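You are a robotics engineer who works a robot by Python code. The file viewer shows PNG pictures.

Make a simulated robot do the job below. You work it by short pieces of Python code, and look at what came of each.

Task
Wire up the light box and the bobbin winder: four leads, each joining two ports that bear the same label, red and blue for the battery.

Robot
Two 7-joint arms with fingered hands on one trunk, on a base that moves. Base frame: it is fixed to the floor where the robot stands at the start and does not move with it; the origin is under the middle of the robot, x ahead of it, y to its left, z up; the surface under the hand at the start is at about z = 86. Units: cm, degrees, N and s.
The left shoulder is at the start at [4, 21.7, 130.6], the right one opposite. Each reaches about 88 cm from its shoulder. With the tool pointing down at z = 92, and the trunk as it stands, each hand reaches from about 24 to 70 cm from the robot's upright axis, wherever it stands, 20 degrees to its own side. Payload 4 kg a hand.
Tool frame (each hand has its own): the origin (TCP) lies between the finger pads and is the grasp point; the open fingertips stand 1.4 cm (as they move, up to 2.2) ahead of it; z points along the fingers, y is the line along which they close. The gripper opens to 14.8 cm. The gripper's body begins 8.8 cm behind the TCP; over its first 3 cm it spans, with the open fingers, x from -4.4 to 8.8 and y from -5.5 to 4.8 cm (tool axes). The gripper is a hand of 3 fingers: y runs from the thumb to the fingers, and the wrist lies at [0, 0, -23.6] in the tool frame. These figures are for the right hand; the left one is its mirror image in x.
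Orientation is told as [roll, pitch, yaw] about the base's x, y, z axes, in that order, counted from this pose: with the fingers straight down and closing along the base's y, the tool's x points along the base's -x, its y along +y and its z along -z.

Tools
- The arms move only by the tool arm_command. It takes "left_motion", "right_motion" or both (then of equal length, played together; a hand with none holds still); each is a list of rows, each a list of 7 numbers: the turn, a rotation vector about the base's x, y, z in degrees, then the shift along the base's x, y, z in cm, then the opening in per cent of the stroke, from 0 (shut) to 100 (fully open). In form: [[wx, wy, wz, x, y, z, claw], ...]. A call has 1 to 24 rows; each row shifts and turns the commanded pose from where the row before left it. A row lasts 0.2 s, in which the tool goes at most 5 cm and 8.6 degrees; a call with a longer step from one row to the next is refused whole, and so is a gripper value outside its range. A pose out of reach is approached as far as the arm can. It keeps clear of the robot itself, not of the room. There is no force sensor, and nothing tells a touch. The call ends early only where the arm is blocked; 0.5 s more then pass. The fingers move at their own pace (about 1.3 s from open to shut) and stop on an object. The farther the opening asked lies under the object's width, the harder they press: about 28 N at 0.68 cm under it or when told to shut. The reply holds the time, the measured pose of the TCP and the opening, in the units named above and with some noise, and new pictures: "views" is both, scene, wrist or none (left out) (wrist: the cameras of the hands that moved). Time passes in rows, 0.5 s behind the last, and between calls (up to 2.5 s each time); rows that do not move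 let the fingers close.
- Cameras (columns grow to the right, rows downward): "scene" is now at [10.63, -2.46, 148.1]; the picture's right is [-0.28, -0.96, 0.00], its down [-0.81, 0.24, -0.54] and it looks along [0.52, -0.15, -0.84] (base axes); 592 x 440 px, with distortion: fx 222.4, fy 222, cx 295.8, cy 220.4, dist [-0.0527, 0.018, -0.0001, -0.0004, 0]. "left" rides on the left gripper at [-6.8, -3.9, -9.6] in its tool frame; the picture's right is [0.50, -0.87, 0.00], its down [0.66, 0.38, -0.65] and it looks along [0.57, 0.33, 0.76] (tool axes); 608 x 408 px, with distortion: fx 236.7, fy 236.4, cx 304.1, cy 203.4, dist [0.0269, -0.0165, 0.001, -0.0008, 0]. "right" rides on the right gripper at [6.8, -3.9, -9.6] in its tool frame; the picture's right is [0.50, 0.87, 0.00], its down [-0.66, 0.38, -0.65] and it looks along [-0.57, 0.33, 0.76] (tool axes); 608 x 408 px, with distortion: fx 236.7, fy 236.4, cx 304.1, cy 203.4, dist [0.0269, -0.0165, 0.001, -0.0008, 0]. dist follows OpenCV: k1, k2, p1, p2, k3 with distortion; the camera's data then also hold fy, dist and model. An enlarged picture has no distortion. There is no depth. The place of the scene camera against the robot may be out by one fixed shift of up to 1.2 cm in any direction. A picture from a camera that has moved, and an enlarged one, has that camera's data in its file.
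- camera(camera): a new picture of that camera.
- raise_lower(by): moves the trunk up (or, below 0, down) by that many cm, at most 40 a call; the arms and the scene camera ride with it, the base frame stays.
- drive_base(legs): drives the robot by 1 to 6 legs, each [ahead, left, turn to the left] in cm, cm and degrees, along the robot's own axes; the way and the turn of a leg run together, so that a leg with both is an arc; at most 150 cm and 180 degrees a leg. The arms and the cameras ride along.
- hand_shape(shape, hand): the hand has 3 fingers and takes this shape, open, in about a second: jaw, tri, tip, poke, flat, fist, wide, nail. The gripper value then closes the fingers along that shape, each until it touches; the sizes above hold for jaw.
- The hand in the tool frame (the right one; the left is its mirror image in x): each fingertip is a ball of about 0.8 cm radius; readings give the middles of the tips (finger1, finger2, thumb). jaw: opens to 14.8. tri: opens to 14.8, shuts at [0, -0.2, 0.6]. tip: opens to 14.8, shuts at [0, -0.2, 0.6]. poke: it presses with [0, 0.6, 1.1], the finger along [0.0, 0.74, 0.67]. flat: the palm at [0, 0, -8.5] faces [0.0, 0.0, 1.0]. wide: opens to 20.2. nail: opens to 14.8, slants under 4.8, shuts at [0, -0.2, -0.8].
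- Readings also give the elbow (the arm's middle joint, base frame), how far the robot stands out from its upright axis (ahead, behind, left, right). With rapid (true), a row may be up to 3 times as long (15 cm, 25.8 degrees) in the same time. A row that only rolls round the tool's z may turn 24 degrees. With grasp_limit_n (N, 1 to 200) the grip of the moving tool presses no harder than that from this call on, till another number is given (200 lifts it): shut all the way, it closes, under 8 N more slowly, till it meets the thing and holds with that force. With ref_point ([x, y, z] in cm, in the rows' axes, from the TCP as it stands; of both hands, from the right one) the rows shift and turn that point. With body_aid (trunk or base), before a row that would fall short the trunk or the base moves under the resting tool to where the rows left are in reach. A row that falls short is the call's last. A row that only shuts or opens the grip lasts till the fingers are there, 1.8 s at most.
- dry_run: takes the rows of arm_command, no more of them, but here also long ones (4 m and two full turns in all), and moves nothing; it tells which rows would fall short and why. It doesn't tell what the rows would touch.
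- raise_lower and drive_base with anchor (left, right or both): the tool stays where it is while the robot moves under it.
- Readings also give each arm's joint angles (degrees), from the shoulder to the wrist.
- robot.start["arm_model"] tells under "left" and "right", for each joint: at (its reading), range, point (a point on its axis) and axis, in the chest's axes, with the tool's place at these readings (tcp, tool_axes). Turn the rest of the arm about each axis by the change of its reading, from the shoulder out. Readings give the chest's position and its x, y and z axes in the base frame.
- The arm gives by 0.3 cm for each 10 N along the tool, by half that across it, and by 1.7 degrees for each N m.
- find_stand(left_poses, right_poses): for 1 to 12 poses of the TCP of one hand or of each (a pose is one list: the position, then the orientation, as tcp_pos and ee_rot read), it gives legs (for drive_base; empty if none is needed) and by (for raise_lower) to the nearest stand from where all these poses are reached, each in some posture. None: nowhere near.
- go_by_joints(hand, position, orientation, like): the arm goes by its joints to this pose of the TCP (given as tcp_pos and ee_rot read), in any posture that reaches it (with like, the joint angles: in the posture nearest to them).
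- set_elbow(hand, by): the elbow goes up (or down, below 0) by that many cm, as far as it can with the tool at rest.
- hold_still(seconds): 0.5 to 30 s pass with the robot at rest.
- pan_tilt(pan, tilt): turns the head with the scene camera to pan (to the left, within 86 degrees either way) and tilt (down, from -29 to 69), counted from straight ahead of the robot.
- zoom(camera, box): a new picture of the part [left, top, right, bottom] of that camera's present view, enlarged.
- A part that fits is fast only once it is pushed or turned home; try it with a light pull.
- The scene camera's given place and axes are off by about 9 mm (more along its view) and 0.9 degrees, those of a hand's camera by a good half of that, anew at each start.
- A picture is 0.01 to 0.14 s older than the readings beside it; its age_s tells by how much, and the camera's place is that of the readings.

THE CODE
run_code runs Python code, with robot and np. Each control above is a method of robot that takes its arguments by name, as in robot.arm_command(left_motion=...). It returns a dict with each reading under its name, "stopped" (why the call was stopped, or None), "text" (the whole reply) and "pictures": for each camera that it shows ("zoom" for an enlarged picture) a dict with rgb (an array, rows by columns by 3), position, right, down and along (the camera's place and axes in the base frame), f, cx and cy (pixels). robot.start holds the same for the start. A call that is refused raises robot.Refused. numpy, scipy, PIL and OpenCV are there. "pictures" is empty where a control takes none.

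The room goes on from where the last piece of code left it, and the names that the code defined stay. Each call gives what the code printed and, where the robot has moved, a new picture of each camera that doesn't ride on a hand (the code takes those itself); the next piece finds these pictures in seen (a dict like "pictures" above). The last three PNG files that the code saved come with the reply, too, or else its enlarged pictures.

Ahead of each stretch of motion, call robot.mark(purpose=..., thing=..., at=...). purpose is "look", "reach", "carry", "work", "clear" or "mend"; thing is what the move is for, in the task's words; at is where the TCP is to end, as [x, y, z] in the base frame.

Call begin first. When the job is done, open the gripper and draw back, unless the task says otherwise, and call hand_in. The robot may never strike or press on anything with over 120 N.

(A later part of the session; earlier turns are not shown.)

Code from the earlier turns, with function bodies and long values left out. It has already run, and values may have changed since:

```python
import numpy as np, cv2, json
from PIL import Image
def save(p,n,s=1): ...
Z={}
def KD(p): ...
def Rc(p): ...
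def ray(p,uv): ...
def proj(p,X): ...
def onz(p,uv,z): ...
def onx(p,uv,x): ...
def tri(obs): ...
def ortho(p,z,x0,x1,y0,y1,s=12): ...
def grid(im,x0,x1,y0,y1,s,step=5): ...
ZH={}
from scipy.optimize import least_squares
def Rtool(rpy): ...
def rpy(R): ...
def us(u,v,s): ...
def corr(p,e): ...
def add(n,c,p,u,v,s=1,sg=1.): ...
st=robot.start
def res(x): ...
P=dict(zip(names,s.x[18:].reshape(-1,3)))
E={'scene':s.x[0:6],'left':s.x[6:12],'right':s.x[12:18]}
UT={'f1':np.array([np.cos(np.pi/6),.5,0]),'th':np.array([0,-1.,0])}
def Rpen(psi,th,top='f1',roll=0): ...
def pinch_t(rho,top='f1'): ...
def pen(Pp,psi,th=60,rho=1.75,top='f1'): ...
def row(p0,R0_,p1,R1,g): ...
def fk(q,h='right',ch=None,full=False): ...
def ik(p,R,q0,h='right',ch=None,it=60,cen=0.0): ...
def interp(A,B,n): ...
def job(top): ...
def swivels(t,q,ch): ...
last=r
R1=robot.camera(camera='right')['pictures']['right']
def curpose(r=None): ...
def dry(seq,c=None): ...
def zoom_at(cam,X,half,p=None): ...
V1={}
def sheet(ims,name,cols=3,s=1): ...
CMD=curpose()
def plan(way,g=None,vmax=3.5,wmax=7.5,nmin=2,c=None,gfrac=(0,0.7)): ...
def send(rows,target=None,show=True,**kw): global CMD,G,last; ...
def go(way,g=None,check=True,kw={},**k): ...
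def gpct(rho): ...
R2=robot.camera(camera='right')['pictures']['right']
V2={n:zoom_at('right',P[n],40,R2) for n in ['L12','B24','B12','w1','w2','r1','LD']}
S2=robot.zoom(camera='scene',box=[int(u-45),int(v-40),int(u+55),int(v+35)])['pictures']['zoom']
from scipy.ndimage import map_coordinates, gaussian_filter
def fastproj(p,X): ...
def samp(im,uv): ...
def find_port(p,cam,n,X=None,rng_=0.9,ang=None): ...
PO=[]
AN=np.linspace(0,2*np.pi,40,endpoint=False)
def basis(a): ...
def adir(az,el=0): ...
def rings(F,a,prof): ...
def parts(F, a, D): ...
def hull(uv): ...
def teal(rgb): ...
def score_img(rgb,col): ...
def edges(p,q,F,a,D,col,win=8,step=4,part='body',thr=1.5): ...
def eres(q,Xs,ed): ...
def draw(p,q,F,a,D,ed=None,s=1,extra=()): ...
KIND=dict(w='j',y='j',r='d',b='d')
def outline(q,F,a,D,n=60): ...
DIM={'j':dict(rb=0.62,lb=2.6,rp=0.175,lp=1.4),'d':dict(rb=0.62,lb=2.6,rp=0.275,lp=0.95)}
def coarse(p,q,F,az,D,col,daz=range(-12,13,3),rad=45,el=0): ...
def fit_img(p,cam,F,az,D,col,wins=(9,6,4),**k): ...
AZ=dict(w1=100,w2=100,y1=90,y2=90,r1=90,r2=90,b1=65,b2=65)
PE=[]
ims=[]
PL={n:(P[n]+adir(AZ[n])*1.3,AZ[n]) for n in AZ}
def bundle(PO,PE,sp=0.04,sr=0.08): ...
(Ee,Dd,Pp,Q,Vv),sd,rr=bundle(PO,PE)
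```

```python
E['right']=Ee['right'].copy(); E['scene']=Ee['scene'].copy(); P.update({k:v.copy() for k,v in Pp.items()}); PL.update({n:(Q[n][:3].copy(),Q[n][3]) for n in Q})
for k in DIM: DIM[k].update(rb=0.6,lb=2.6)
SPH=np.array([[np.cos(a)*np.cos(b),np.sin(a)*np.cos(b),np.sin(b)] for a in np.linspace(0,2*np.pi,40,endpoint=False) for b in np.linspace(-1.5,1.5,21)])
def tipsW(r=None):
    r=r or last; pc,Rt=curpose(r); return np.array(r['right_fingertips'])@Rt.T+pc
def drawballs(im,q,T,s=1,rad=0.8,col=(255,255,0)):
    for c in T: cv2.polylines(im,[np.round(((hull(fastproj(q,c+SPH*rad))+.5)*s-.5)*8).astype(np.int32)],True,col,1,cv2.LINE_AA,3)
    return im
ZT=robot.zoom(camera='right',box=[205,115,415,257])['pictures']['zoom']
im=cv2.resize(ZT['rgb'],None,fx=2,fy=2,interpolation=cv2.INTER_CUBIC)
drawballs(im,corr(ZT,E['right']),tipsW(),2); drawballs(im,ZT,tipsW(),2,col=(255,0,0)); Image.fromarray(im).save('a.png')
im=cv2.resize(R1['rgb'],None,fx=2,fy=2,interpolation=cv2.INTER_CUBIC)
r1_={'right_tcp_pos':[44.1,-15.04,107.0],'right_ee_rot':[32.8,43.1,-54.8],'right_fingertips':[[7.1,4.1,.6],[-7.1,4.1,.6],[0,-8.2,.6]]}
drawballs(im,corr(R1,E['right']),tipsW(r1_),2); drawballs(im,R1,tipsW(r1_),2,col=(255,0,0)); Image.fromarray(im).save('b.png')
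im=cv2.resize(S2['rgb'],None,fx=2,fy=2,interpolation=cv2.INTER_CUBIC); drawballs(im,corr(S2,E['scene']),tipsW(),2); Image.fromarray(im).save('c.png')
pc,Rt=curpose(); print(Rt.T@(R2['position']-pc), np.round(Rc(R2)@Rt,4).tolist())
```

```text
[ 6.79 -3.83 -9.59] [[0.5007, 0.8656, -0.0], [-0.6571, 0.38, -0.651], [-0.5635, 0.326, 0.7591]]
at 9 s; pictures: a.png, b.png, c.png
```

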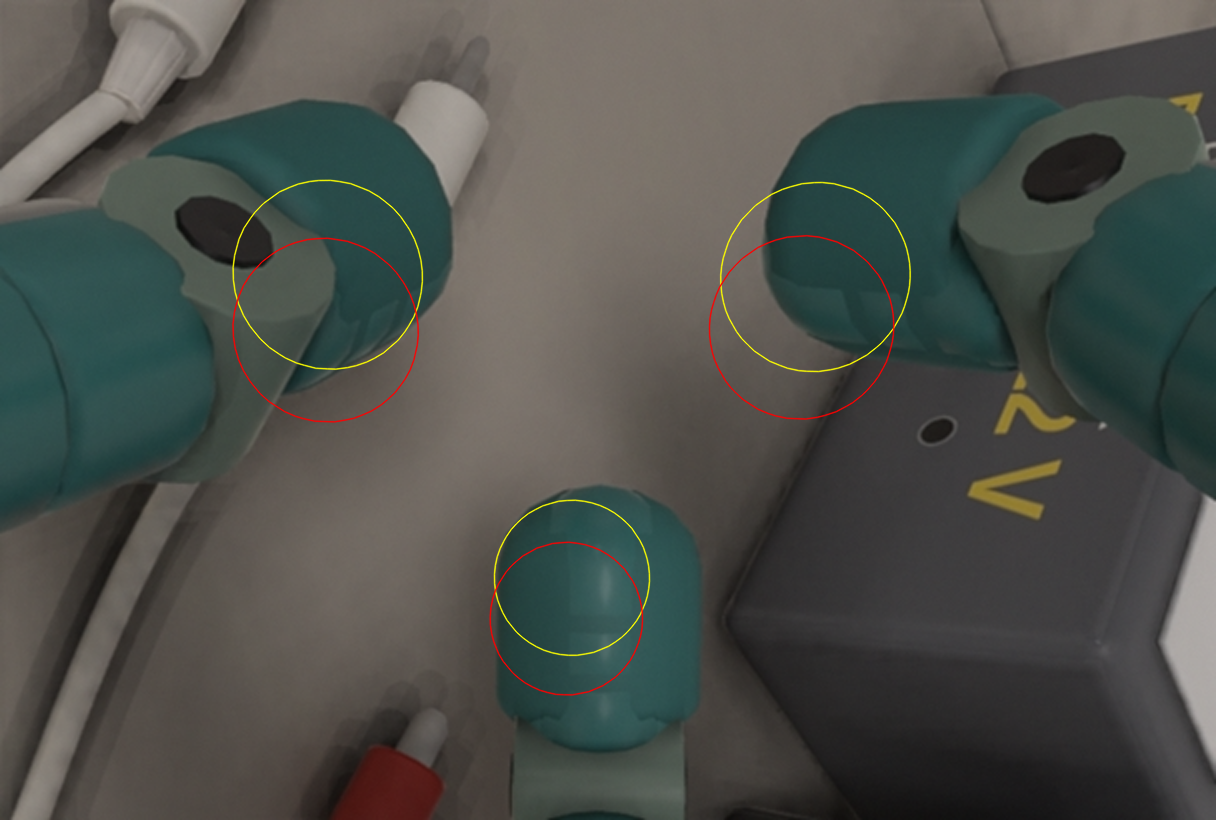

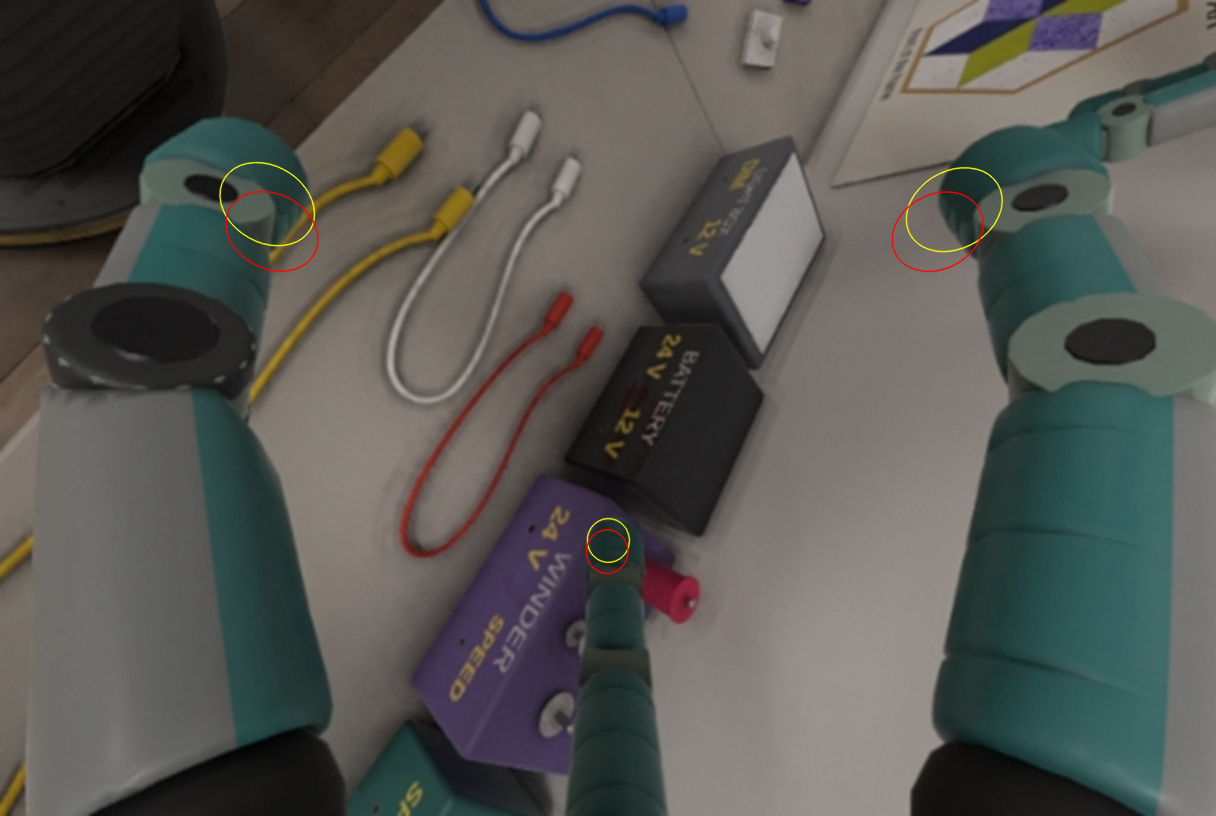

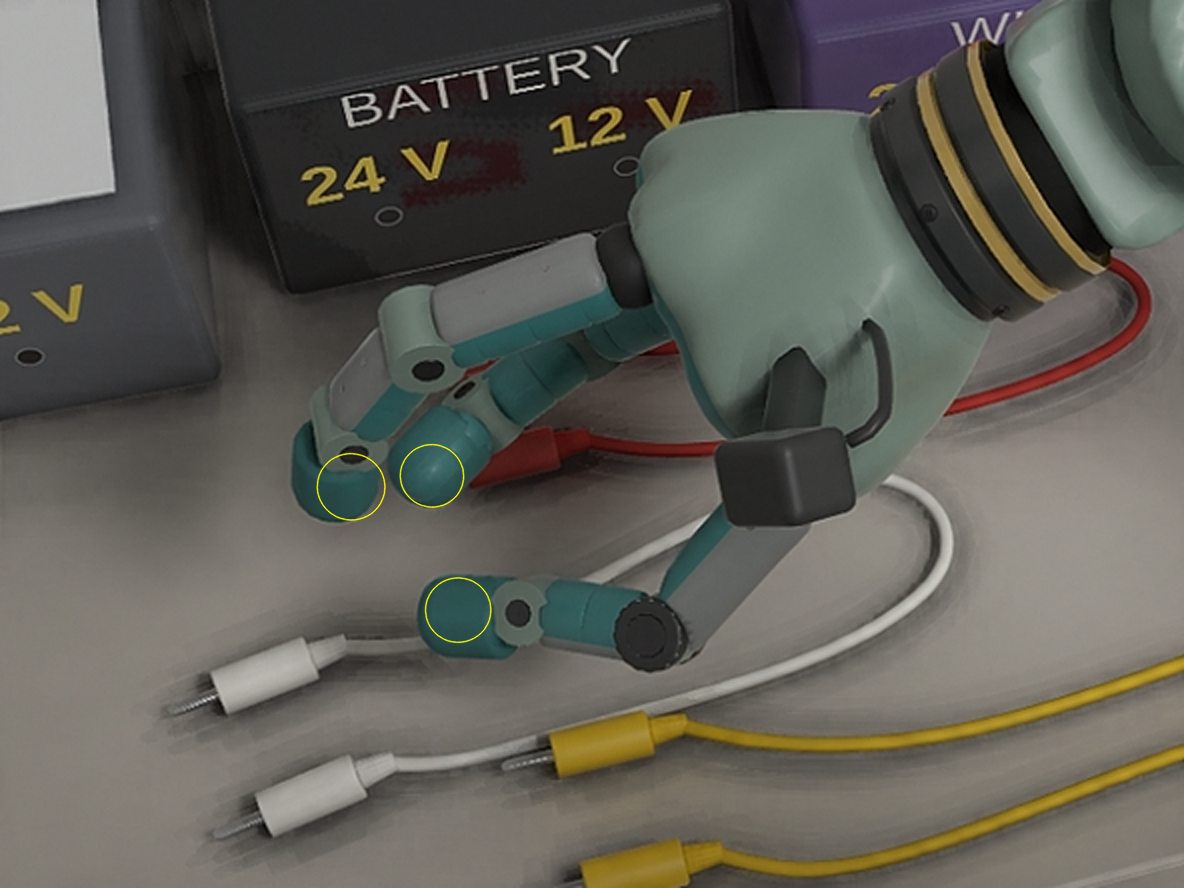

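```python
from scipy.ndimage import label as cclabel, binary_fill_holes
def cap(p,uv,rad,thr=None):
    g=gaussian_filter(p['rgb'].astype(float)[...,1],0.6); u,v=int(round(uv[0])),int(round(uv[1]))
    sub=g[max(v-rad,0):v+rad+1,max(u-rad,0):u+rad+1]; c=g[v-1:v+2,u-1:u+2].mean()
    t=thr or (c+np.percentile(sub,75))/2
    L,_=cclabel(sub<t); m=binary_fill_holes(L==L[v-max(v-rad,0),u-max(u-rad,0)]); yy,xx=np.nonzero(m)
    out=np.array([xx.mean()+max(u-rad,0),yy.mean()+max(v-rad,0)])
    if np.linalg.norm(out-uv)>3: print('  cap off',uv,out); return np.array(uv,float)
    return out
UF={'th':UT['th'],'f1':UT['f1'],'f2':np.array([-np.cos(np.pi/6),.5,0])}
pose0=(np.array(st['right_tcp_pos']),Rtool(st['right_ee_rot'])); pose1=curpose(r1_); pose2=curpose()
CO=[] # finger, joint, state, cam, pic, uv, pose, vid, sigma
CO+=[('th','D','c','right',ZT,cap(ZT,us(224,231,2),35),pose2,'v2',1.5),('f1','D','c','right',ZT,cap(ZT,us(1074,168,2),35),pose2,'v2',1.5),
('f1','P','c','right',R2,cap(R2,us(749,285,1.6),24),pose2,'v2',1.),('th','P','c','right',R2,np.array(us(241,273,1.6)),pose2,'v2',2.),
('th','D','o','right',R1,cap(R1,us(211,188,2),18),pose1,'v1',.8),('f1','D','o','right',R1,cap(R1,us(1040,198,2),18),pose1,'v1',.8),
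('f1','P','o','right',R1,cap(R1,us(1110,341,2),28),pose1,'v1',1.5),('th','P','o','right',R1,np.array(us(155,328,2)),pose1,'v1',2.5)]
for f,j,uv in (('th','P',(651,632)),('th','D',(518,612)),('f1','P',(429,370)),('f1','D',(353,455)),('f2','D',(466,391))):
    CO.append((f,j,'c','scene',S2,cap(S2,us(*uv,2),11) if (f,j)!=('th','P') else np.array(us(*uv,2)),pose2,'s2',0.8))
for f,j,uv in (('f2','P',(244,324)),('f2','D',(197,395)),('th','D',(595,453)),('th','P',(611,378))):
    CO.append((f,j,'o','scene',ZH['sr'],np.array(us(*uv,1.8)),pose0,'s0',1.))
MID=[(ZT,us(599,650,2),pose2,'v2'),(R1,us(615.5,560,2),pose1,'v1'),(R1,us(617,760,2),pose1,'v1')]
for n in ('L12','B24','B12'):
    uv,r_,q_=find_port(S2,'scene',n,rng_=0.3); print(n,uv,r_,q_); PO.append((n,'scene',S2,uv,'s2'))
for n in ('w1','w2','y1'):
    ed,_,_=fit_img(S2,'scene',PL[n][0],PL[n][1],DIM['j'],n[0],rad=10); PE.append((n,'scene',S2,ed,'s2'))
JG=np.array([5.4,-4.1,3.7,-1.0, 7.4,-4.3,8.2,-1.3, .95,1.1,.9])
def bundle(PO,PE,sp=0.04,sr=0.08):
    pn=sorted({o[0] for o in PO}); qn=sorted({o[0] for o in PE}); vn=sorted({o[4] for o in PO}|{o[4] for o in PE})
    x0=np.r_[E['right'],E['scene'],JG,np.ravel([P[n] for n in pn]),np.ravel([np.r_[PL[n][0],PL[n][1]] for n in qn]),np.zeros(6*len(vn))]
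    def un(x):
        i=23; Pp=dict(zip(pn,x[i:i+3*len(pn)].reshape(-1,3))); i+=3*len(pn); Q=dict(zip(qn,x[i:i+4*len(qn)].reshape(-1,4))); i+=4*len(qn)
        return {'right':x[:6],'scene':x[6:12]},x[12:23],Pp,Q,dict(zip(vn,x[i:].reshape(-1,6)))
    def rs(x):
        Ee,Jg,Pp,Q,Vv=un(x); r=[]
        for f,j,stt,cam,p,uv,(pc,Rt),vid,sg in CO:
            k=(0 if stt=='c' else 4)+(0 if j=='P' else 2); d=Jg[10] if j=='D' else (Jg[9] if f=='th' else Jg[8])
            nn=np.cross([0,0,1.],UF[f]); nn=nn*np.sign(nn@(Rt.T@(p['position']-pc)))
            X=pc+Rt@(UF[f]*Jg[k]+[0,0,Jg[k+1]]+nn*d)
            r+=list((fastproj(corr(p,Ee[cam]+(Vv[vid] if cam=='scene' else 0)),X)[0]-uv)/sg)
        for p,uv,(pc,Rt),vid in MID:
            o,d=ray(corr(p,Ee['right']),uv); X=Rt.T@(o+d*(14 if p is ZT else 17)-pc); r.append(X@np.cross([0,0,1.],UF['f2'])/0.03)
        for n,cam,p,uv,vid in PO: r+=list((fastproj(corr(p,Ee[cam]+Vv[vid]),Pp[n])[0]-uv)/(1.0 if vid=='v0' else 0.6))
        for n,cam,p,ed,vid in PE: r+=list(eres(corr(p,Ee[cam]+Vv[vid]),parts(Q[n][:3],adir(Q[n][3]),DIM[KIND[n[0]]])['body'],ed)/2.0)
        r+=list(x[:3]/.35)+list(x[3:6]/.4)+list(x[6:9]/1.)+list(x[9:12]/.7)
        for v in Vv.values(): r+=list(v[:3]/sp)+list(v[3:]/sr)
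        zs=np.array([Q[n][2] for n in qn]); r+=list((zs-zs.mean())/0.03)
        zp=np.array([Pp[n][2] for n in pn]); r+=list((zp-zp.mean())/0.03)
        return np.array(r)
    s_=least_squares(rs,x0,loss='soft_l1'); cov=np.linalg.pinv(s_.jac.T@s_.jac); sd=np.sqrt(np.diag(cov))
    return un(s_.x),un(sd),rs(s_.x)
(Ee,Jg,Pp,Q,Vv),sd,rr=bundle(PO,PE)
print(Ee,'\n',sd[0],'\n',Jg)
for n in Pp: print(n,Pp[n],sd[2][n])
for n in Q: print(n,Q[n],sd[3][n])
print(Vv); print(rr[:2*len(CO)+3]); print(rr[2*len(CO)+3:][:2*len(PO)])
im=cv2.resize(ZT['rgb'],None,fx=2,fy=2,interpolation=cv2.INTER_CUBIC)
drawballs(im,corr(ZT,Ee['right']),tipsW(),2); drawballs(im,corr(ZT,Ee['right']),tipsW(),2,1.05,(255,0,0)); Image.fromarray(im).save('a.png')
im=cv2.resize(S2['rgb'],None,fx=2,fy=2,interpolation=cv2.INTER_CUBIC); drawballs(im,corr(S2,Ee['scene']),tipsW(),2); Image.fromarray(im[250:750,100:800]).resize((1400,1000)).save('c.png')
```

```text
L12 [ 14.39 177.98] 0.37592760642918466 1.8037226212197177
B24 [194.   107.75] 0.35795702611342517 2.5179312627099413
B12 [313.16  82.71] 0.3620762837594922 1.9417602036016532
{'right': array([-0.29,  0.45,  0.85, -0.46, -0.32, -0.68]), 'scene': array([ 1.2 ,  0.75,  0.22, -0.84, -0.02, -0.44])} 
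 {'right': array([0.04, 0.11, 0.09, 0.17, 0.13, 0.13]), 'scene': array([0.21, 0.21, 0.09, 0.17, 0.17, 0.14])} 
 [ 5.21 -3.97  3.9  -0.94  6.76 -4.61  7.9  -1.46  0.79  0.78  0.82]
B12 [60.31 -9.88 88.97] [0.08 0.1  0.09]
B24 [60.33 -2.88 88.97] [0.08 0.1  0.09]
CD [ 58.12 -43.89  88.98] [0.15 0.14 0.09]
CS [ 59.3  -36.58  88.98] [0.13 0.12 0.09]
L12 [58.06  7.57 88.99] [0.08 0.12 0.09]
LD [58.44 15.56 88.98] [0.09 0.13 0.09]
W24 [ 58.95 -18.93  88.97] [0.1  0.1  0.09]
WS [ 58.65 -26.91  88.97] [0.11 0.11 0.09]
b1 [47.45 23.   86.61 65.02] [0.09 0.15 0.09 0.41]
b2 [43.85 24.7  86.61 65.14] [0.09 0.15 0.09 0.4 ]
r1 [56.7  -3.33 86.61 89.81] [0.07 0.11 0.09 0.37]
r2 [52.81 -3.3  86.61 90.21] [0.06 0.11 0.09 0.34]
w1 [47.44  4.39 86.61 98.87] [0.06 0.12 0.09 0.29]
w2 [43.52  3.78 86.63 99.17] [0.05 0.12 0.09 0.2 ]
y1 [43.2  -3.81 86.59 90.21] [0.05 0.11 0.09 0.26]
y2 [39.3  -3.81 86.6  90.33] [0.05 0.12 0.09 0.23]
{'s0': array([ 0.  , -0.  , -0.  ,  0.  , -0.  , -0.02]), 's2': array([-0.  ,  0.  ,  0.  , -0.01,  0.  ,  0.01]), 'v0': array([ 0.01, -0.02, -0.  ,  0.18,  0.03, -0.01]), 'v1': array([-0.04, -0.01, -0.  , -0.08, -0.05, -0.01]), 'v2': array([ 0.02,  0.  , -0.01, -0.01, -0.02, -0.02])}
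[-17.95 -22.56  -1.73   2.1    1.31  -0.41   4.44   1.93   2.99   0.67   1.06  -0.15  -0.44  -0.22  -0.01   0.6   -5.34  -0.36  -1.31  15.34   0.03
  -0.87   4.81   0.29   2.39   0.59  -0.23   0.22  -0.98  -0.54   0.79   0.99   2.21  -0.25   0.46   0.23  -2.54]
[ 0.97  0.04  0.06  0.05  0.29  0.06  0.23  0.03  0.11  0.22 -0.66 -0.11  0.04 -0.03  0.22  0.1   0.14  0.54  0.17  0.32  0.26  0.36  0.44  0.5
  0.38  0.46 -0.19  0.64  0.03  0.06 -0.26  0.01 -0.33 -0.36 -0.03  0.15  0.88 -0.05  0.04 -0.38  0.46 -0.28  0.4   0.13 -0.4  -0.97  0.   -0.33
  0.01 -0.19 -0.   -0.06]
at 9 s; pictures: a.png, c.png
```

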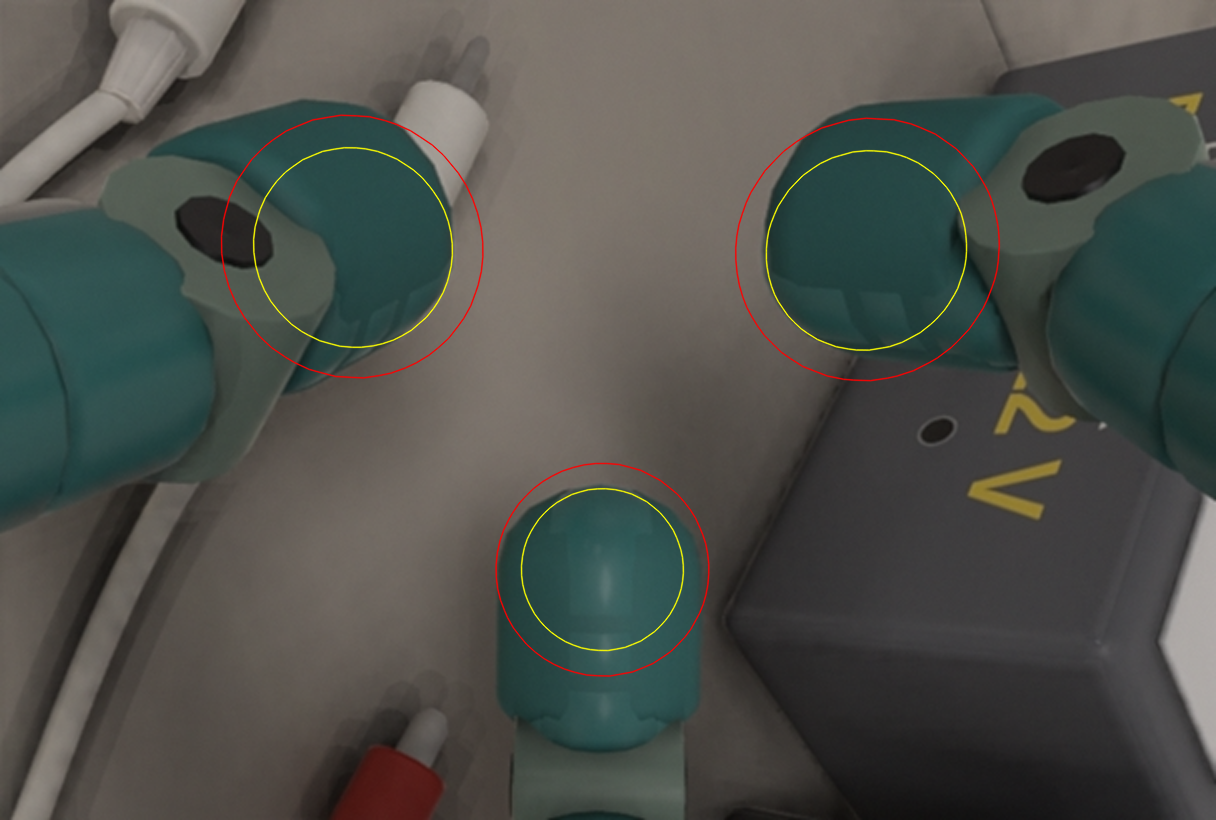

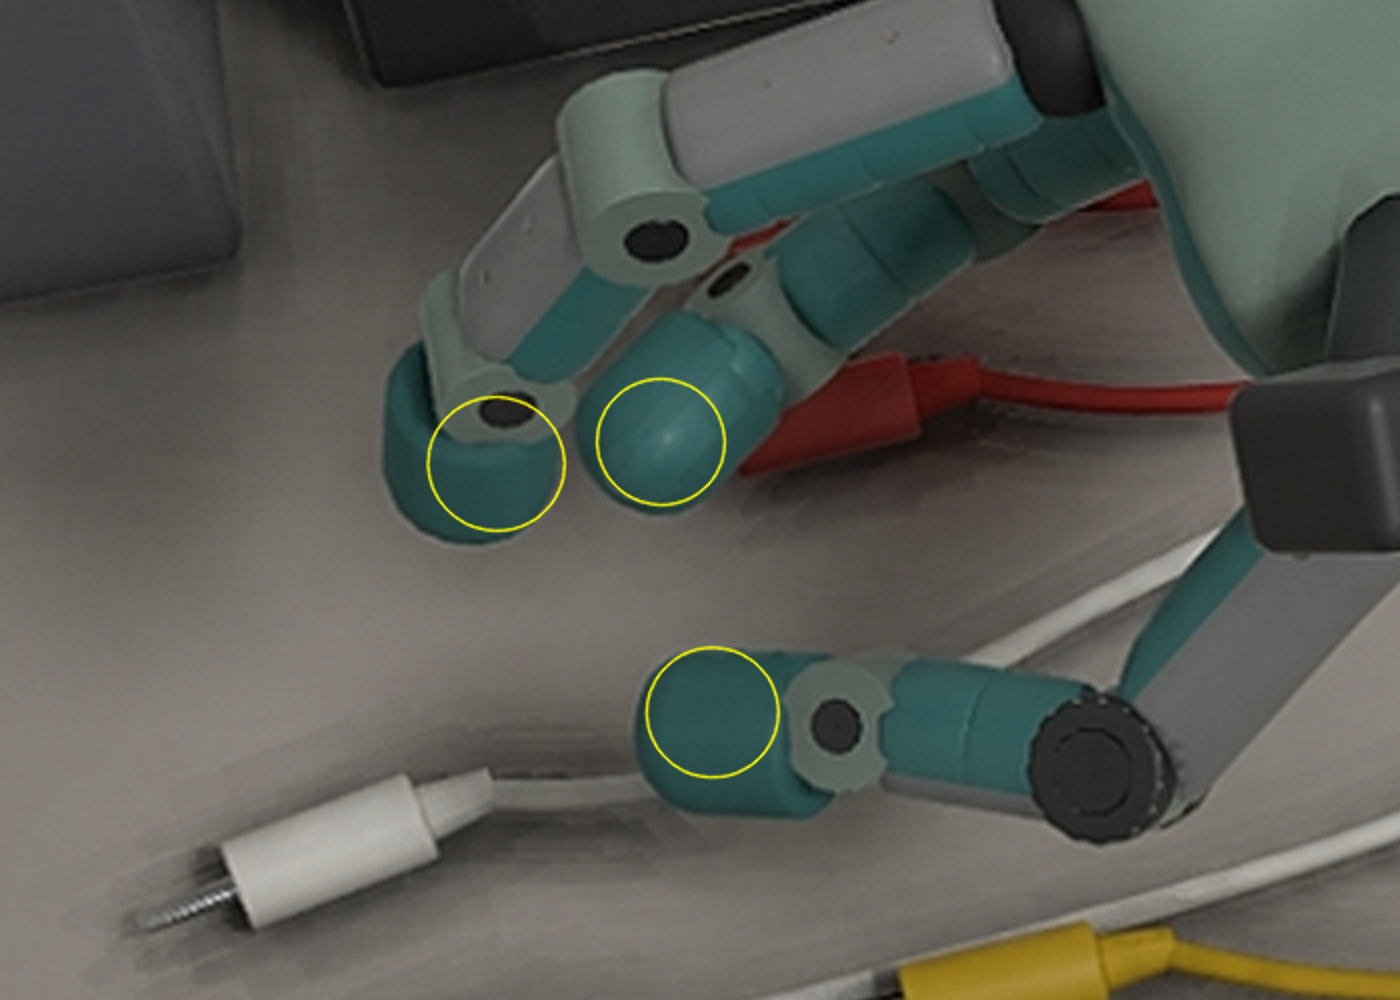

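```python
E['right']=Ee['right'].copy(); E['scene']=Ee['scene'].copy(); P.update({k:v.copy() for k,v in Pp.items()}); PL.update({n:(Q[n][:3].copy(),Q[n][3]) for n in Q})
JG=np.r_[Jg[:8],Jg[:8],.85,.85,.85,.85]
TT=[(0,us(765,250,2),(-1,0)),(0,us(800,328,2),(-.62,.78)),(2,us(453,235,2),(1,0)),(2,us(424,313,2),(.7,.71)),(1,us(599,486,2),(0,-1))]
tips2=tipsW()
def bundle(PO,PE,sp=0.04,sr=0.1):
    pn=sorted({o[0] for o in PO}); qn=sorted({o[0] for o in PE}); vn=sorted({o[4] for o in PO}|{o[4] for o in PE})
    x0=np.r_[E['right'],E['scene'],JG,np.ravel([P[n] for n in pn]),np.ravel([np.r_[PL[n][0],PL[n][1]] for n in qn]),np.zeros(6*len(vn))]
    def un(x):
        i=32; Pp=dict(zip(pn,x[i:i+3*len(pn)].reshape(-1,3))); i+=3*len(pn); Q=dict(zip(qn,x[i:i+4*len(qn)].reshape(-1,4))); i+=4*len(qn)
        return {'right':x[:6],'scene':x[6:12]},x[12:32],Pp,Q,dict(zip(vn,x[i:].reshape(-1,6)))
    def rs(x):
        Ee,Jg,Pp,Q,Vv=un(x); r=[]
        for f,j,stt,cam,p,uv,(pc,Rt),vid,sg in CO:
            k=(0 if stt=='c' else 4)+(0 if j=='P' else 2)+(8 if f=='th' else 0); d=Jg[16+(j=='D')+2*(f=='th')]
            nn=np.cross([0,0,1.],UF[f]); nn=nn*np.sign(nn@(Rt.T@(p['position']-pc)))
            X=pc+Rt@(UF[f]*Jg[k]+[0,0,Jg[k+1]]+nn*d)
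            r+=list((fastproj(corr(p,Ee[cam]+(Vv[vid] if cam=='scene' else 0)),X)[0]-uv)/sg)
        for p,uv,(pc,Rt),vid in MID:
            o,d=ray(corr(p,Ee['right']),uv); X=Rt.T@(o+d*(14 if p is ZT else 17)-pc); r.append(X@np.cross([0,0,1.],UF['f2'])/0.03)
        for i,uv,nn in TT: r.append(eres(corr(ZT,Ee['right']),tips2[i]+SPH*0.8,np.array([list(uv)+list(nn)]))[0]/4)
        for n,cam,p,uv,vid in PO: r+=list((fastproj(corr(p,Ee[cam]+Vv[vid]),Pp[n])[0]-uv)/(1.0 if vid=='v0' else 0.6))
        for n,cam,p,ed,vid in PE: r+=list(eres(corr(p,Ee[cam]+Vv[vid]),parts(Q[n][:3],adir(Q[n][3]),DIM[KIND[n[0]]])['body'],ed)/2.0)
        r+=list(x[:3]/.5)+list(x[3:6]/.45)+list(x[6:9]/1.)+list(x[9:12]/.7)+list((Jg[16:]-.9)/.15)
        for v in Vv.values(): r+=list(v[:3]/sp)+list(v[3:]/sr)
        zs=np.array([Q[n][2] for n in qn]); r+=list((zs-zs.mean())/0.03)
        zp=np.array([Pp[n][2] for n in pn]); r+=list((zp-zp.mean())/0.03)
        return np.array(r)
    s_=least_squares(rs,x0,loss='soft_l1'); cov=np.linalg.pinv(s_.jac.T@s_.jac); sd=np.sqrt(np.diag(cov))
    return un(s_.x),un(sd),rs(s_.x)
def adopt():
    global JG
    E['right']=Ee['right'].copy(); E['scene']=Ee['scene'].copy(); P.update({k:v.copy() for k,v in Pp.items()}); PL.update({n:(Q[n][:3].copy(),Q[n][3]) for n in Q}); JG=Jg.copy()
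(Ee,Jg,Pp,Q,Vv),sd,rr=bundle(PO,PE)
print(Ee,'\n',sd[0],'\n',Jg)
for n in Pp: print(n,Pp[n],sd[2][n])
for n in Q: print(n,Q[n],sd[3][n])
print(Vv); print(rr[:2*len(CO)+8]); adopt()
```

```text
{'right': array([-0.29,  0.47,  0.83, -0.43, -0.35, -0.82]), 'scene': array([ 1.32,  0.8 ,  0.26, -0.78, -0.07, -0.57])} 
 {'right': array([0.04, 0.07, 0.07, 0.17, 0.13, 0.16]), 'scene': array([0.21, 0.18, 0.09, 0.17, 0.18, 0.17])} 
 [ 5.16 -4.02  3.94 -0.89  6.74 -4.68  7.88 -1.45  5.35 -4.25  3.42 -1.32  6.7  -4.69  8.   -1.45  0.83  0.82  0.87  0.74]
B12 [60.32 -9.92 88.97] [0.08 0.07 0.09]
B24 [60.32 -2.91 88.97] [0.08 0.08 0.09]
CD [ 58.22 -43.95  88.97] [0.16 0.12 0.09]
CS [ 59.38 -36.63  88.97] [0.14 0.1  0.09]
L12 [58.02  7.52 88.98] [0.08 0.09 0.09]
LD [58.38 15.51 88.96] [0.09 0.11 0.09]
W24 [ 59.   -18.97  88.97] [0.1  0.07 0.09]
WS [ 58.71 -26.96  88.97] [0.11 0.08 0.09]
b1 [47.37 22.92 86.61 65.13] [0.1  0.11 0.09 0.41]
b2 [43.76 24.6  86.61 65.25] [0.11 0.12 0.09 0.41]
r1 [56.68 -3.38 86.61 89.97] [0.07 0.08 0.08 0.38]
r2 [52.79 -3.36 86.61 90.36] [0.06 0.07 0.08 0.36]
w1 [47.41  4.31 86.61 99.03] [0.06 0.08 0.08 0.3 ]
w2 [43.49  3.7  86.63 99.32] [0.05 0.08 0.08 0.22]
y1 [43.19 -3.89 86.6  90.32] [0.05 0.08 0.08 0.27]
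y2 [39.29 -3.89 86.6  90.43] [0.05 0.08 0.08 0.24]
{'s0': array([-0.  , -0.  , -0.  , -0.  , -0.  , -0.01]), 's2': array([ 0.  ,  0.  ,  0.  , -0.01, -0.  ,  0.  ]), 'v0': array([ 0.01, -0.02, -0.  ,  0.17,  0.03, -0.02]), 'v1': array([-0.04, -0.  , -0.  , -0.11, -0.03, -0.  ]), 'v2': array([ 0.  ,  0.01, -0.02, -0.02, -0.05, -0.02])}
[ 0.03 -0.08  0.17 -0.53 -0.09 -0.28 -0.42  1.93  0.06  0.28 -0.11  0.27 -0.16  0.08  0.82  0.04 -0.61  0.23  0.08 -0.07  0.2  -0.25  0.87  0.09
  0.15  0.78 -0.4  -0.26 -1.22 -0.15  1.08  0.69  2.66  0.04  0.68  0.19 -3.02  0.26  0.27 -0.11 -0.44  0.03]
at 9 s; pictures: none, as the robot has not moved
```

```python
def here():
    global CMD; CMD=curpose(); return CMD
def pinchW(r=None):
    T=tipsW(r); return (T[1]+T[2])/2
F,az=PL['w1']; a=adir(az); Pp_=F-1.95*a; 
t=pen([Pp_[0],Pp_[1],87.15],az,61,rho=2.2); t0=pen([Pp_[0],Pp_[1]-0.6,89.0],az,61,rho=2.2)
robot.mark(purpose='reach',thing='white lead, far plug',at=[float(v) for v in t[0]])
here(); go([t0,t],g=gpct(2.2),vmax=1.5,wmax=4,gfrac=(0,0.01))
print(tipsW(),pinchW(),Pp_)
def handzoom(box=(240,115,370,202)): return robot.zoom(camera='right',box=list(box))['pictures']['zoom']
def show_hand(p,cam,F,a,D,s=1,ed=None,extra=()):
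    q=corr(p,E[cam]); return drawballs(draw(p,q,F,a,D,ed,s,extra),q,tipsW(),s)
H=handzoom((225,125,385,233)); Image.fromarray(show_hand(H,'right',F,a,DIM['j'],2)).save('a.png')
SZ=zoom_at('scene',F,26); Image.fromarray(show_hand(SZ,'scene',F,a,DIM['j'],1.6)).save('b.png')
```

```text
t 11.3 stopped None pos [47.96  2.74 88.33] rot [42.4, 49.2, -30.7] w 2.77 tips [[1.93, 1.18, 0.62], [-1.91, 1.07, 0.58], [-0.09, -2.19, 0.64]] q [42.1, 23.0, -59.8, 72.2, 126.9, -69.8, -2.1]
   err [ 0.25  0.34 -0.07] [ 0.18 -0.15  0.03]
[[47.75  4.36 90.01]
 [49.83  3.01 87.08]
 [46.14  2.44 86.99]] [47.98  2.72 87.03] [47.71  2.39 86.61]
at 11 s; pictures: scene, a.png, b.png
```

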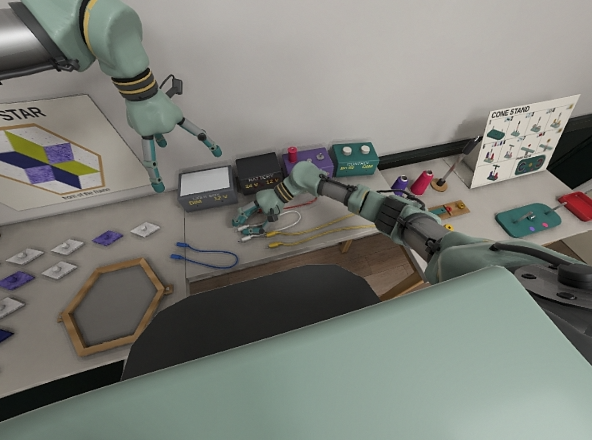

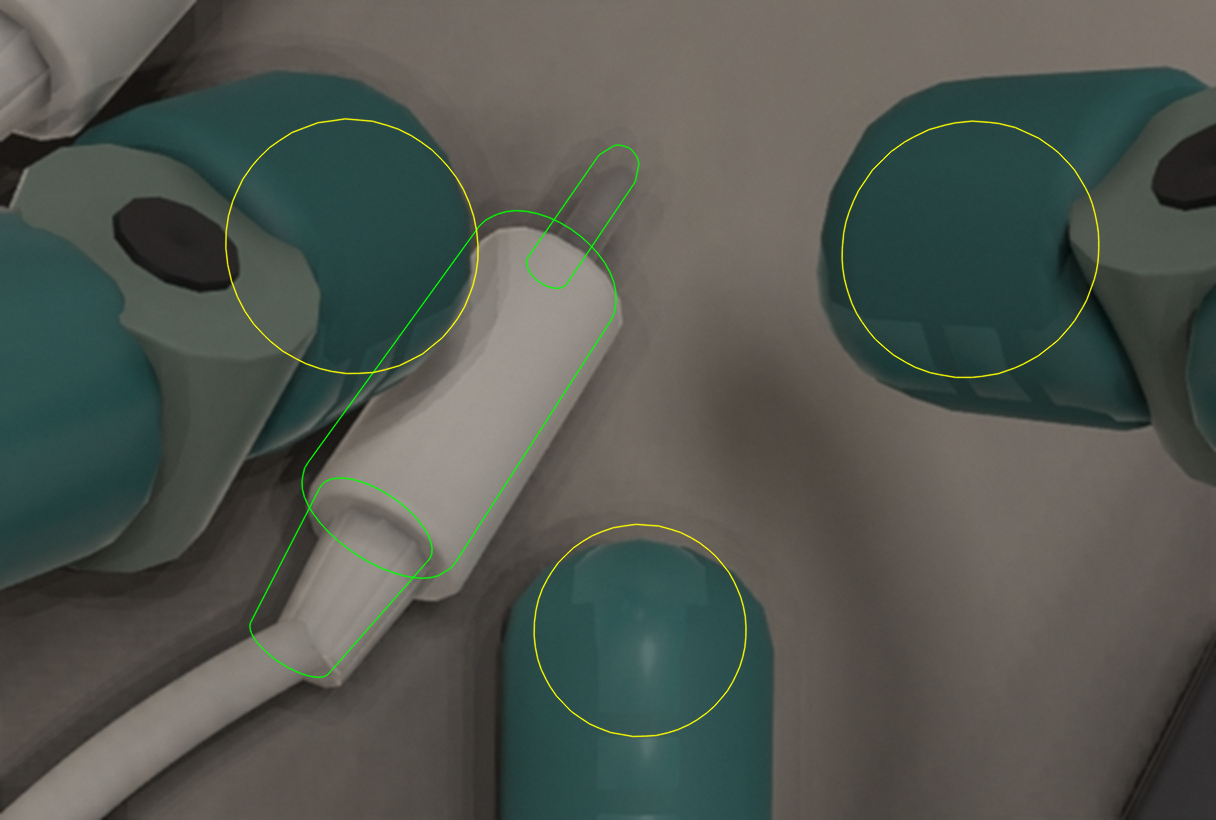

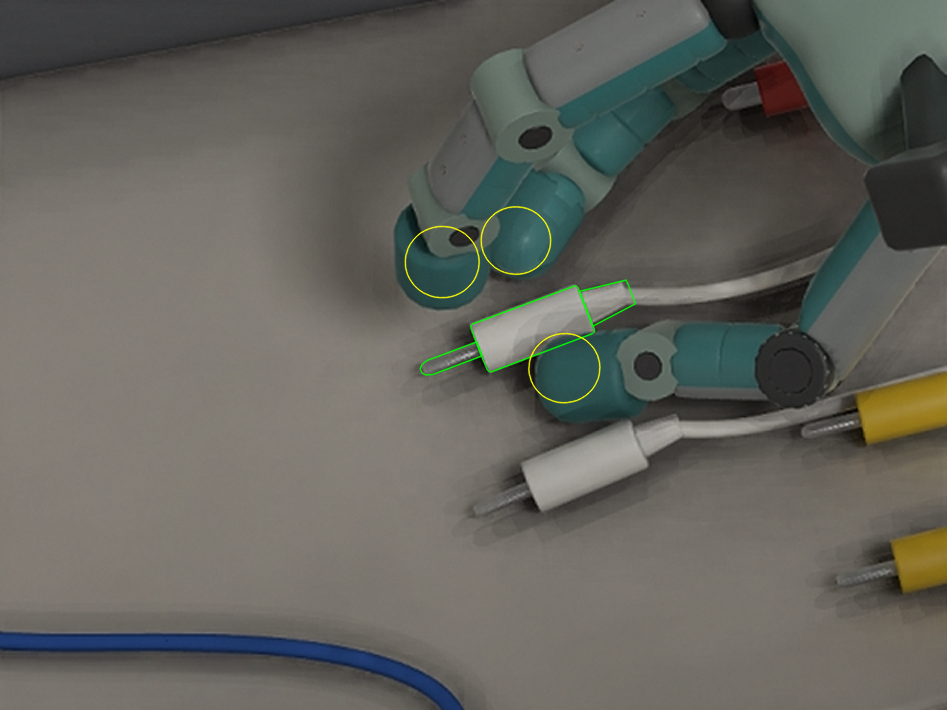

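```python
def fit_table(p,cam,F,az,D,col,z=86.61,rad=30,daz=range(-6,7,3)):
    q=corr(p,E[cam]); o,d,az=coarse(p,q,F,az,D,col,daz=daz,rad=rad); C=o+d*(z-o[2])/d[2]; x=np.r_[(C+adir(az)*1.3)[:2],az]
    g=lambda x:(np.array([x[0],x[1],z]),adir(x[2]))
    for w in (10,6,4):
        ed=edges(p,q,*g(x),D,col,win=w); x=least_squares(lambda x:eres(q,parts(*g(x),D)['body'],ed),x,loss='soft_l1',f_scale=0.7).x
    return g(x)[0],x[2],ed,float(np.std(eres(q,parts(*g(x),D)['body'],ed)))
Fh,azh,ed,sdv=fit_table(H,'right',F,az,DIM['j'],'w'); print(Fh,azh,len(ed),sdv); PE.append(('w1','right',H,ed,'v3'))
def close_on(Fh,azh,th=61,s_=1.95,z=86.87,rho0=2.2,psi=None):
    a=adir(azh); Pp_=Fh-s_*a; c=here(); rows=[]; psi=azh if psi is None else psi
    for rho,zz in ((rho0-0.3,z+0.05),(1.65,z)):
        t=pen([Pp_[0],Pp_[1],zz],psi,th,rho=rho); rows.append([float(v) for v in row(*c,*t,gpct(rho))]); c=t
    rows+= [[0,0,0,0,0,0,gpct(1.65)],[0,0,0,0,0,0,0.]]
    return send(rows,t)
robot.mark(purpose='reach',thing='white lead, far plug',at=[47.7,2.3,87.8])
close_on(Fh,azh)
print(tipsW())
H=handzoom((225,125,385,233)); Image.fromarray(show_hand(H,'right',Fh,adir(azh),DIM['j'],2)).save('a.png')
SZ=zoom_at('scene',F,26); Image.fromarray(show_hand(SZ,'scene',Fh,adir(azh),DIM['j'],1.6)).save('b.png')
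```

```text
[47.53  4.27 86.61] 99.59051727570993 80 0.6815551901375962
t 12.9 stopped None pos [47.93  2.21 88.  ] rot [42.4, 49.4, -30.0] w 1.13 tips [[0.9, 0.46, 0.64], [-0.69, 0.59, 0.52], [-0.03, -1.52, 0.54]] q [42.0, 23.0, -59.5, 71.0, 127.8, -71.0, -3.3]
   err [ 0.06 -0.02  0.12] [0.28 0.02 0.17]
[[47.7   3.23 88.58]
 [48.72  2.66 87.49]
 [46.63  2.08 87.05]]
at 13 s; pictures: scene, a.png, b.png
```

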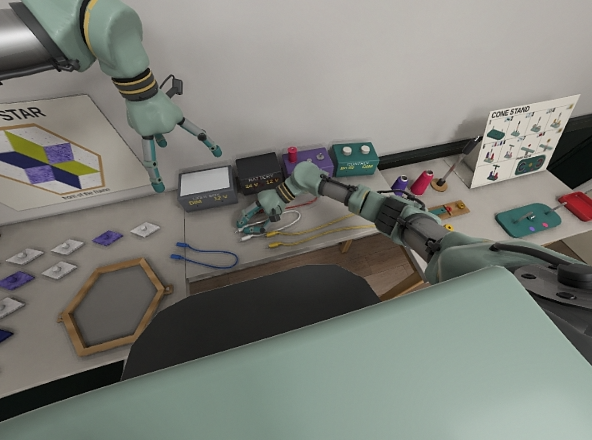

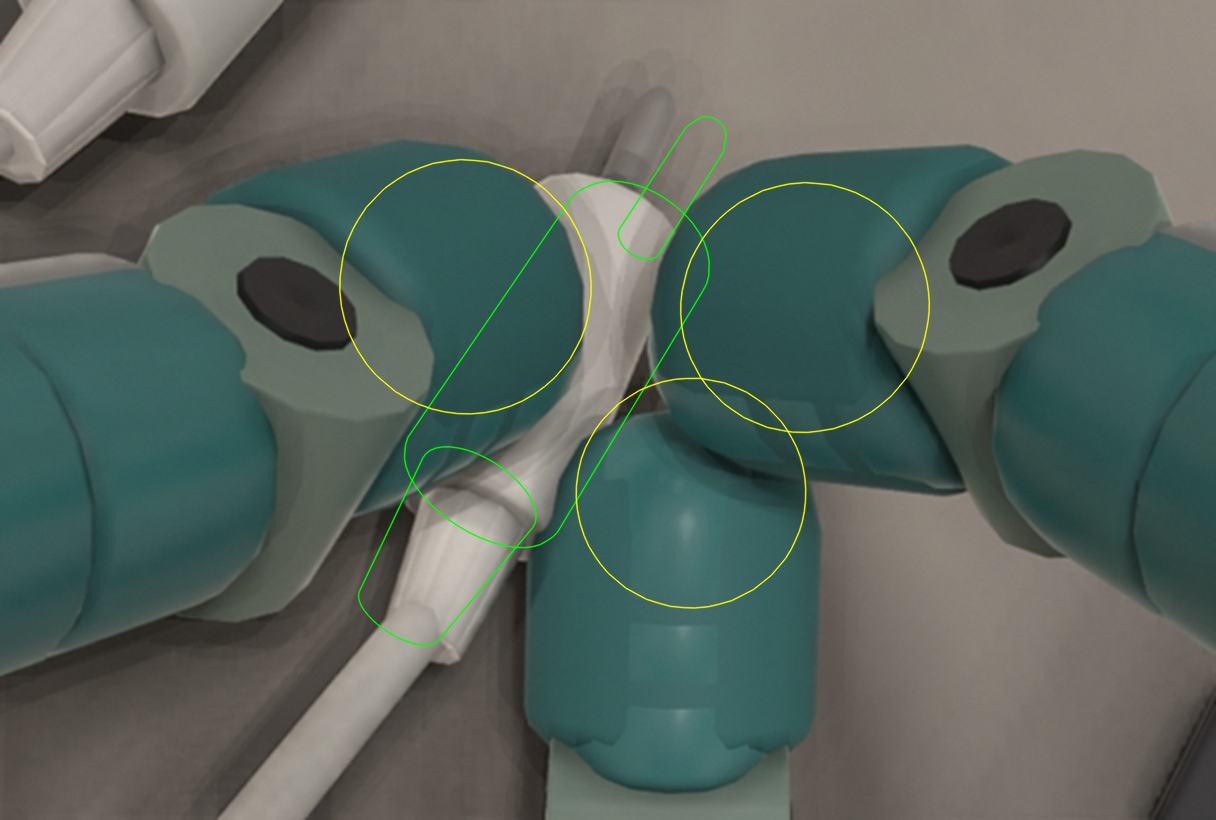

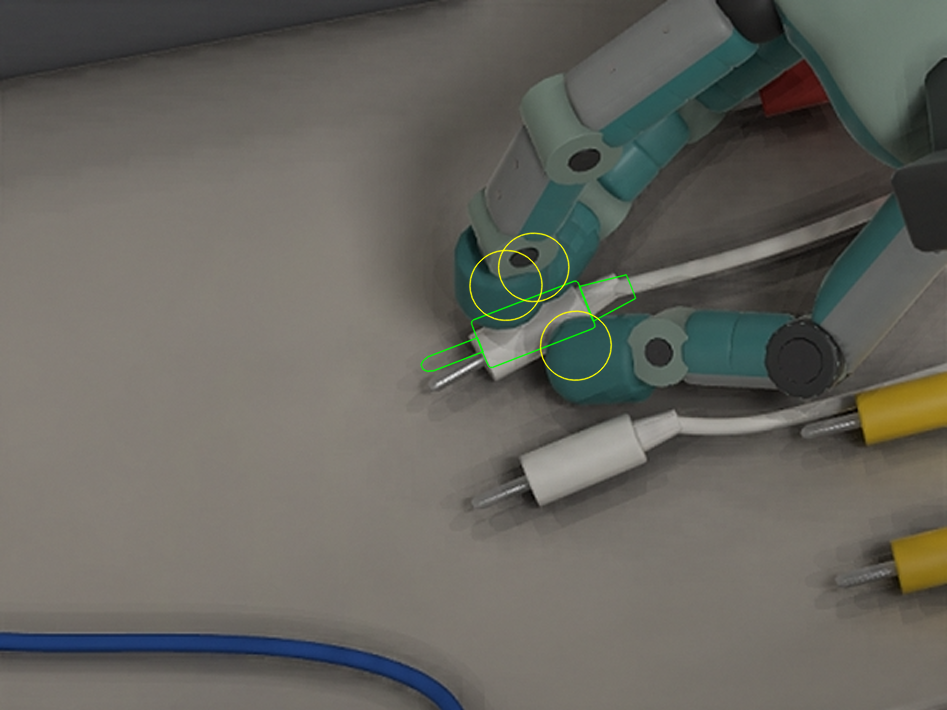

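```python
def fit3(views,F,az,el,D,col,wins=(14,9,6,4),prior=None,verbose=True):
    x=np.r_[F,az,el]; g=lambda x:(x[:3],adir(x[3],x[4])); qs=[corr(p,E[c]) for p,c in views]; x0=x.copy()
    for w in wins:
        eds=[edges(p,q,*g(x),D,col,win=w if c!='scene' else max(3,w*.6),step=4 if c!='scene' else 2) for (p,c),q in zip(views,qs)]
        def rs(x):
            r=[eres(q,parts(*g(x),D)['body'],ed) for q,ed in zip(qs,eds)]
            r.append((x-x0)/[1,1,1,15,15])
            if prior: r.append(prior(*g(x)))
            return np.concatenate(r)
        s_=least_squares(rs,x,loss='soft_l1',f_scale=0.7); x=s_.x
    if verbose: print('fit',x,[len(e) for e in eds],[round(float(np.std(eres(q,parts(*g(x),D)['body'],ed))),2) if len(ed) else None for q,ed in zip(qs,eds)],'sd',np.sqrt(np.diag(np.linalg.inv(s_.jac.T@s_.jac))))
    return x[:3],x[3],x[4],eds
def axdist(T,F,a):
    a,e1,e2=basis(a); return np.c_[(T-F)@a,(T-F)@e1,(T-F)@e2,np.linalg.norm(np.cross(T-F,a),axis=1)]
Fg,azg,elg,eds=fit3([(H,'right'),(SZ,'scene')],Fh+[-.25,-.05,0],azh+7,0,DIM['j'],'w')
print(axdist(tipsW(),Fg,adir(azg,elg)))
Image.fromarray(show_hand(H,'right',Fg,adir(azg,elg),DIM['j'],2,eds[0])).save('a.png')
Image.fromarray(show_hand(SZ,'scene',Fg,adir(azg,elg),DIM['j'],3,eds[1])[300:1000,500:1400]).save('b.png')
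print(last['text'])
```

```text
fit [ 47.31   4.25  86.35 112.12  -1.03] [25, 31] [0.32, 0.79] sd [0.03 0.04 0.06 1.9  2.31]
[[-1.13  0.02  2.21  2.21]
 [-2.03 -0.71  1.1   1.31]
 [-1.77  1.44  0.67  1.59]]
time_s: 12.9
left_tcp_pos: [53.09, 11.26, 112.78]
left_ee_rot: [0.1, -0.1, 0.2]
left_grip_width: 14.77
left_shape: jaw
left_fingertips: [[-7.05, 4.13, 0.52], [7.14, 4.15, 0.66], [0.02, -8.16, 0.59]]
left_joint angles: [101.0, 26.0, -95.6, 90.3, -115.0, 108.2, -60.8]
left_elbow: [37.42, 34.82, 136.35]
right_tcp_pos: [47.93, 2.21, 88.0]
right_ee_rot: [42.4, 49.4, -30.0]
right_grip_width: 1.13
right_shape: jaw
right_fingertips: [[0.9, 0.46, 0.64], [-0.69, 0.59, 0.52], [-0.03, -1.52, 0.54]]
right_joint angles: [42.0, 23.0, -59.5, 71.0, 127.8, -71.0, -3.3]
right_elbow: [28.44, -33.53, 105.57]
right joints allow a turn about the tool's z of: [200.0, -180.0]
trunk travel left (down, up): [-47.5, 3.1]
robot x, y, heading: [-0.07, -0.19, 0.1]
stands out: [62.6, 27.6, 41.7, 41.7]
chest position: [0.6, -0.08, 130.13]
chest axes: [[1.0, 0.0, -0.0047], [0.0, 1.0, 0.0002], [0.0047, -0.0002, 1.0]]
head pan, tilt: [-16.3, 57.2]
at 13 s; pictures: a.png, b.png
```

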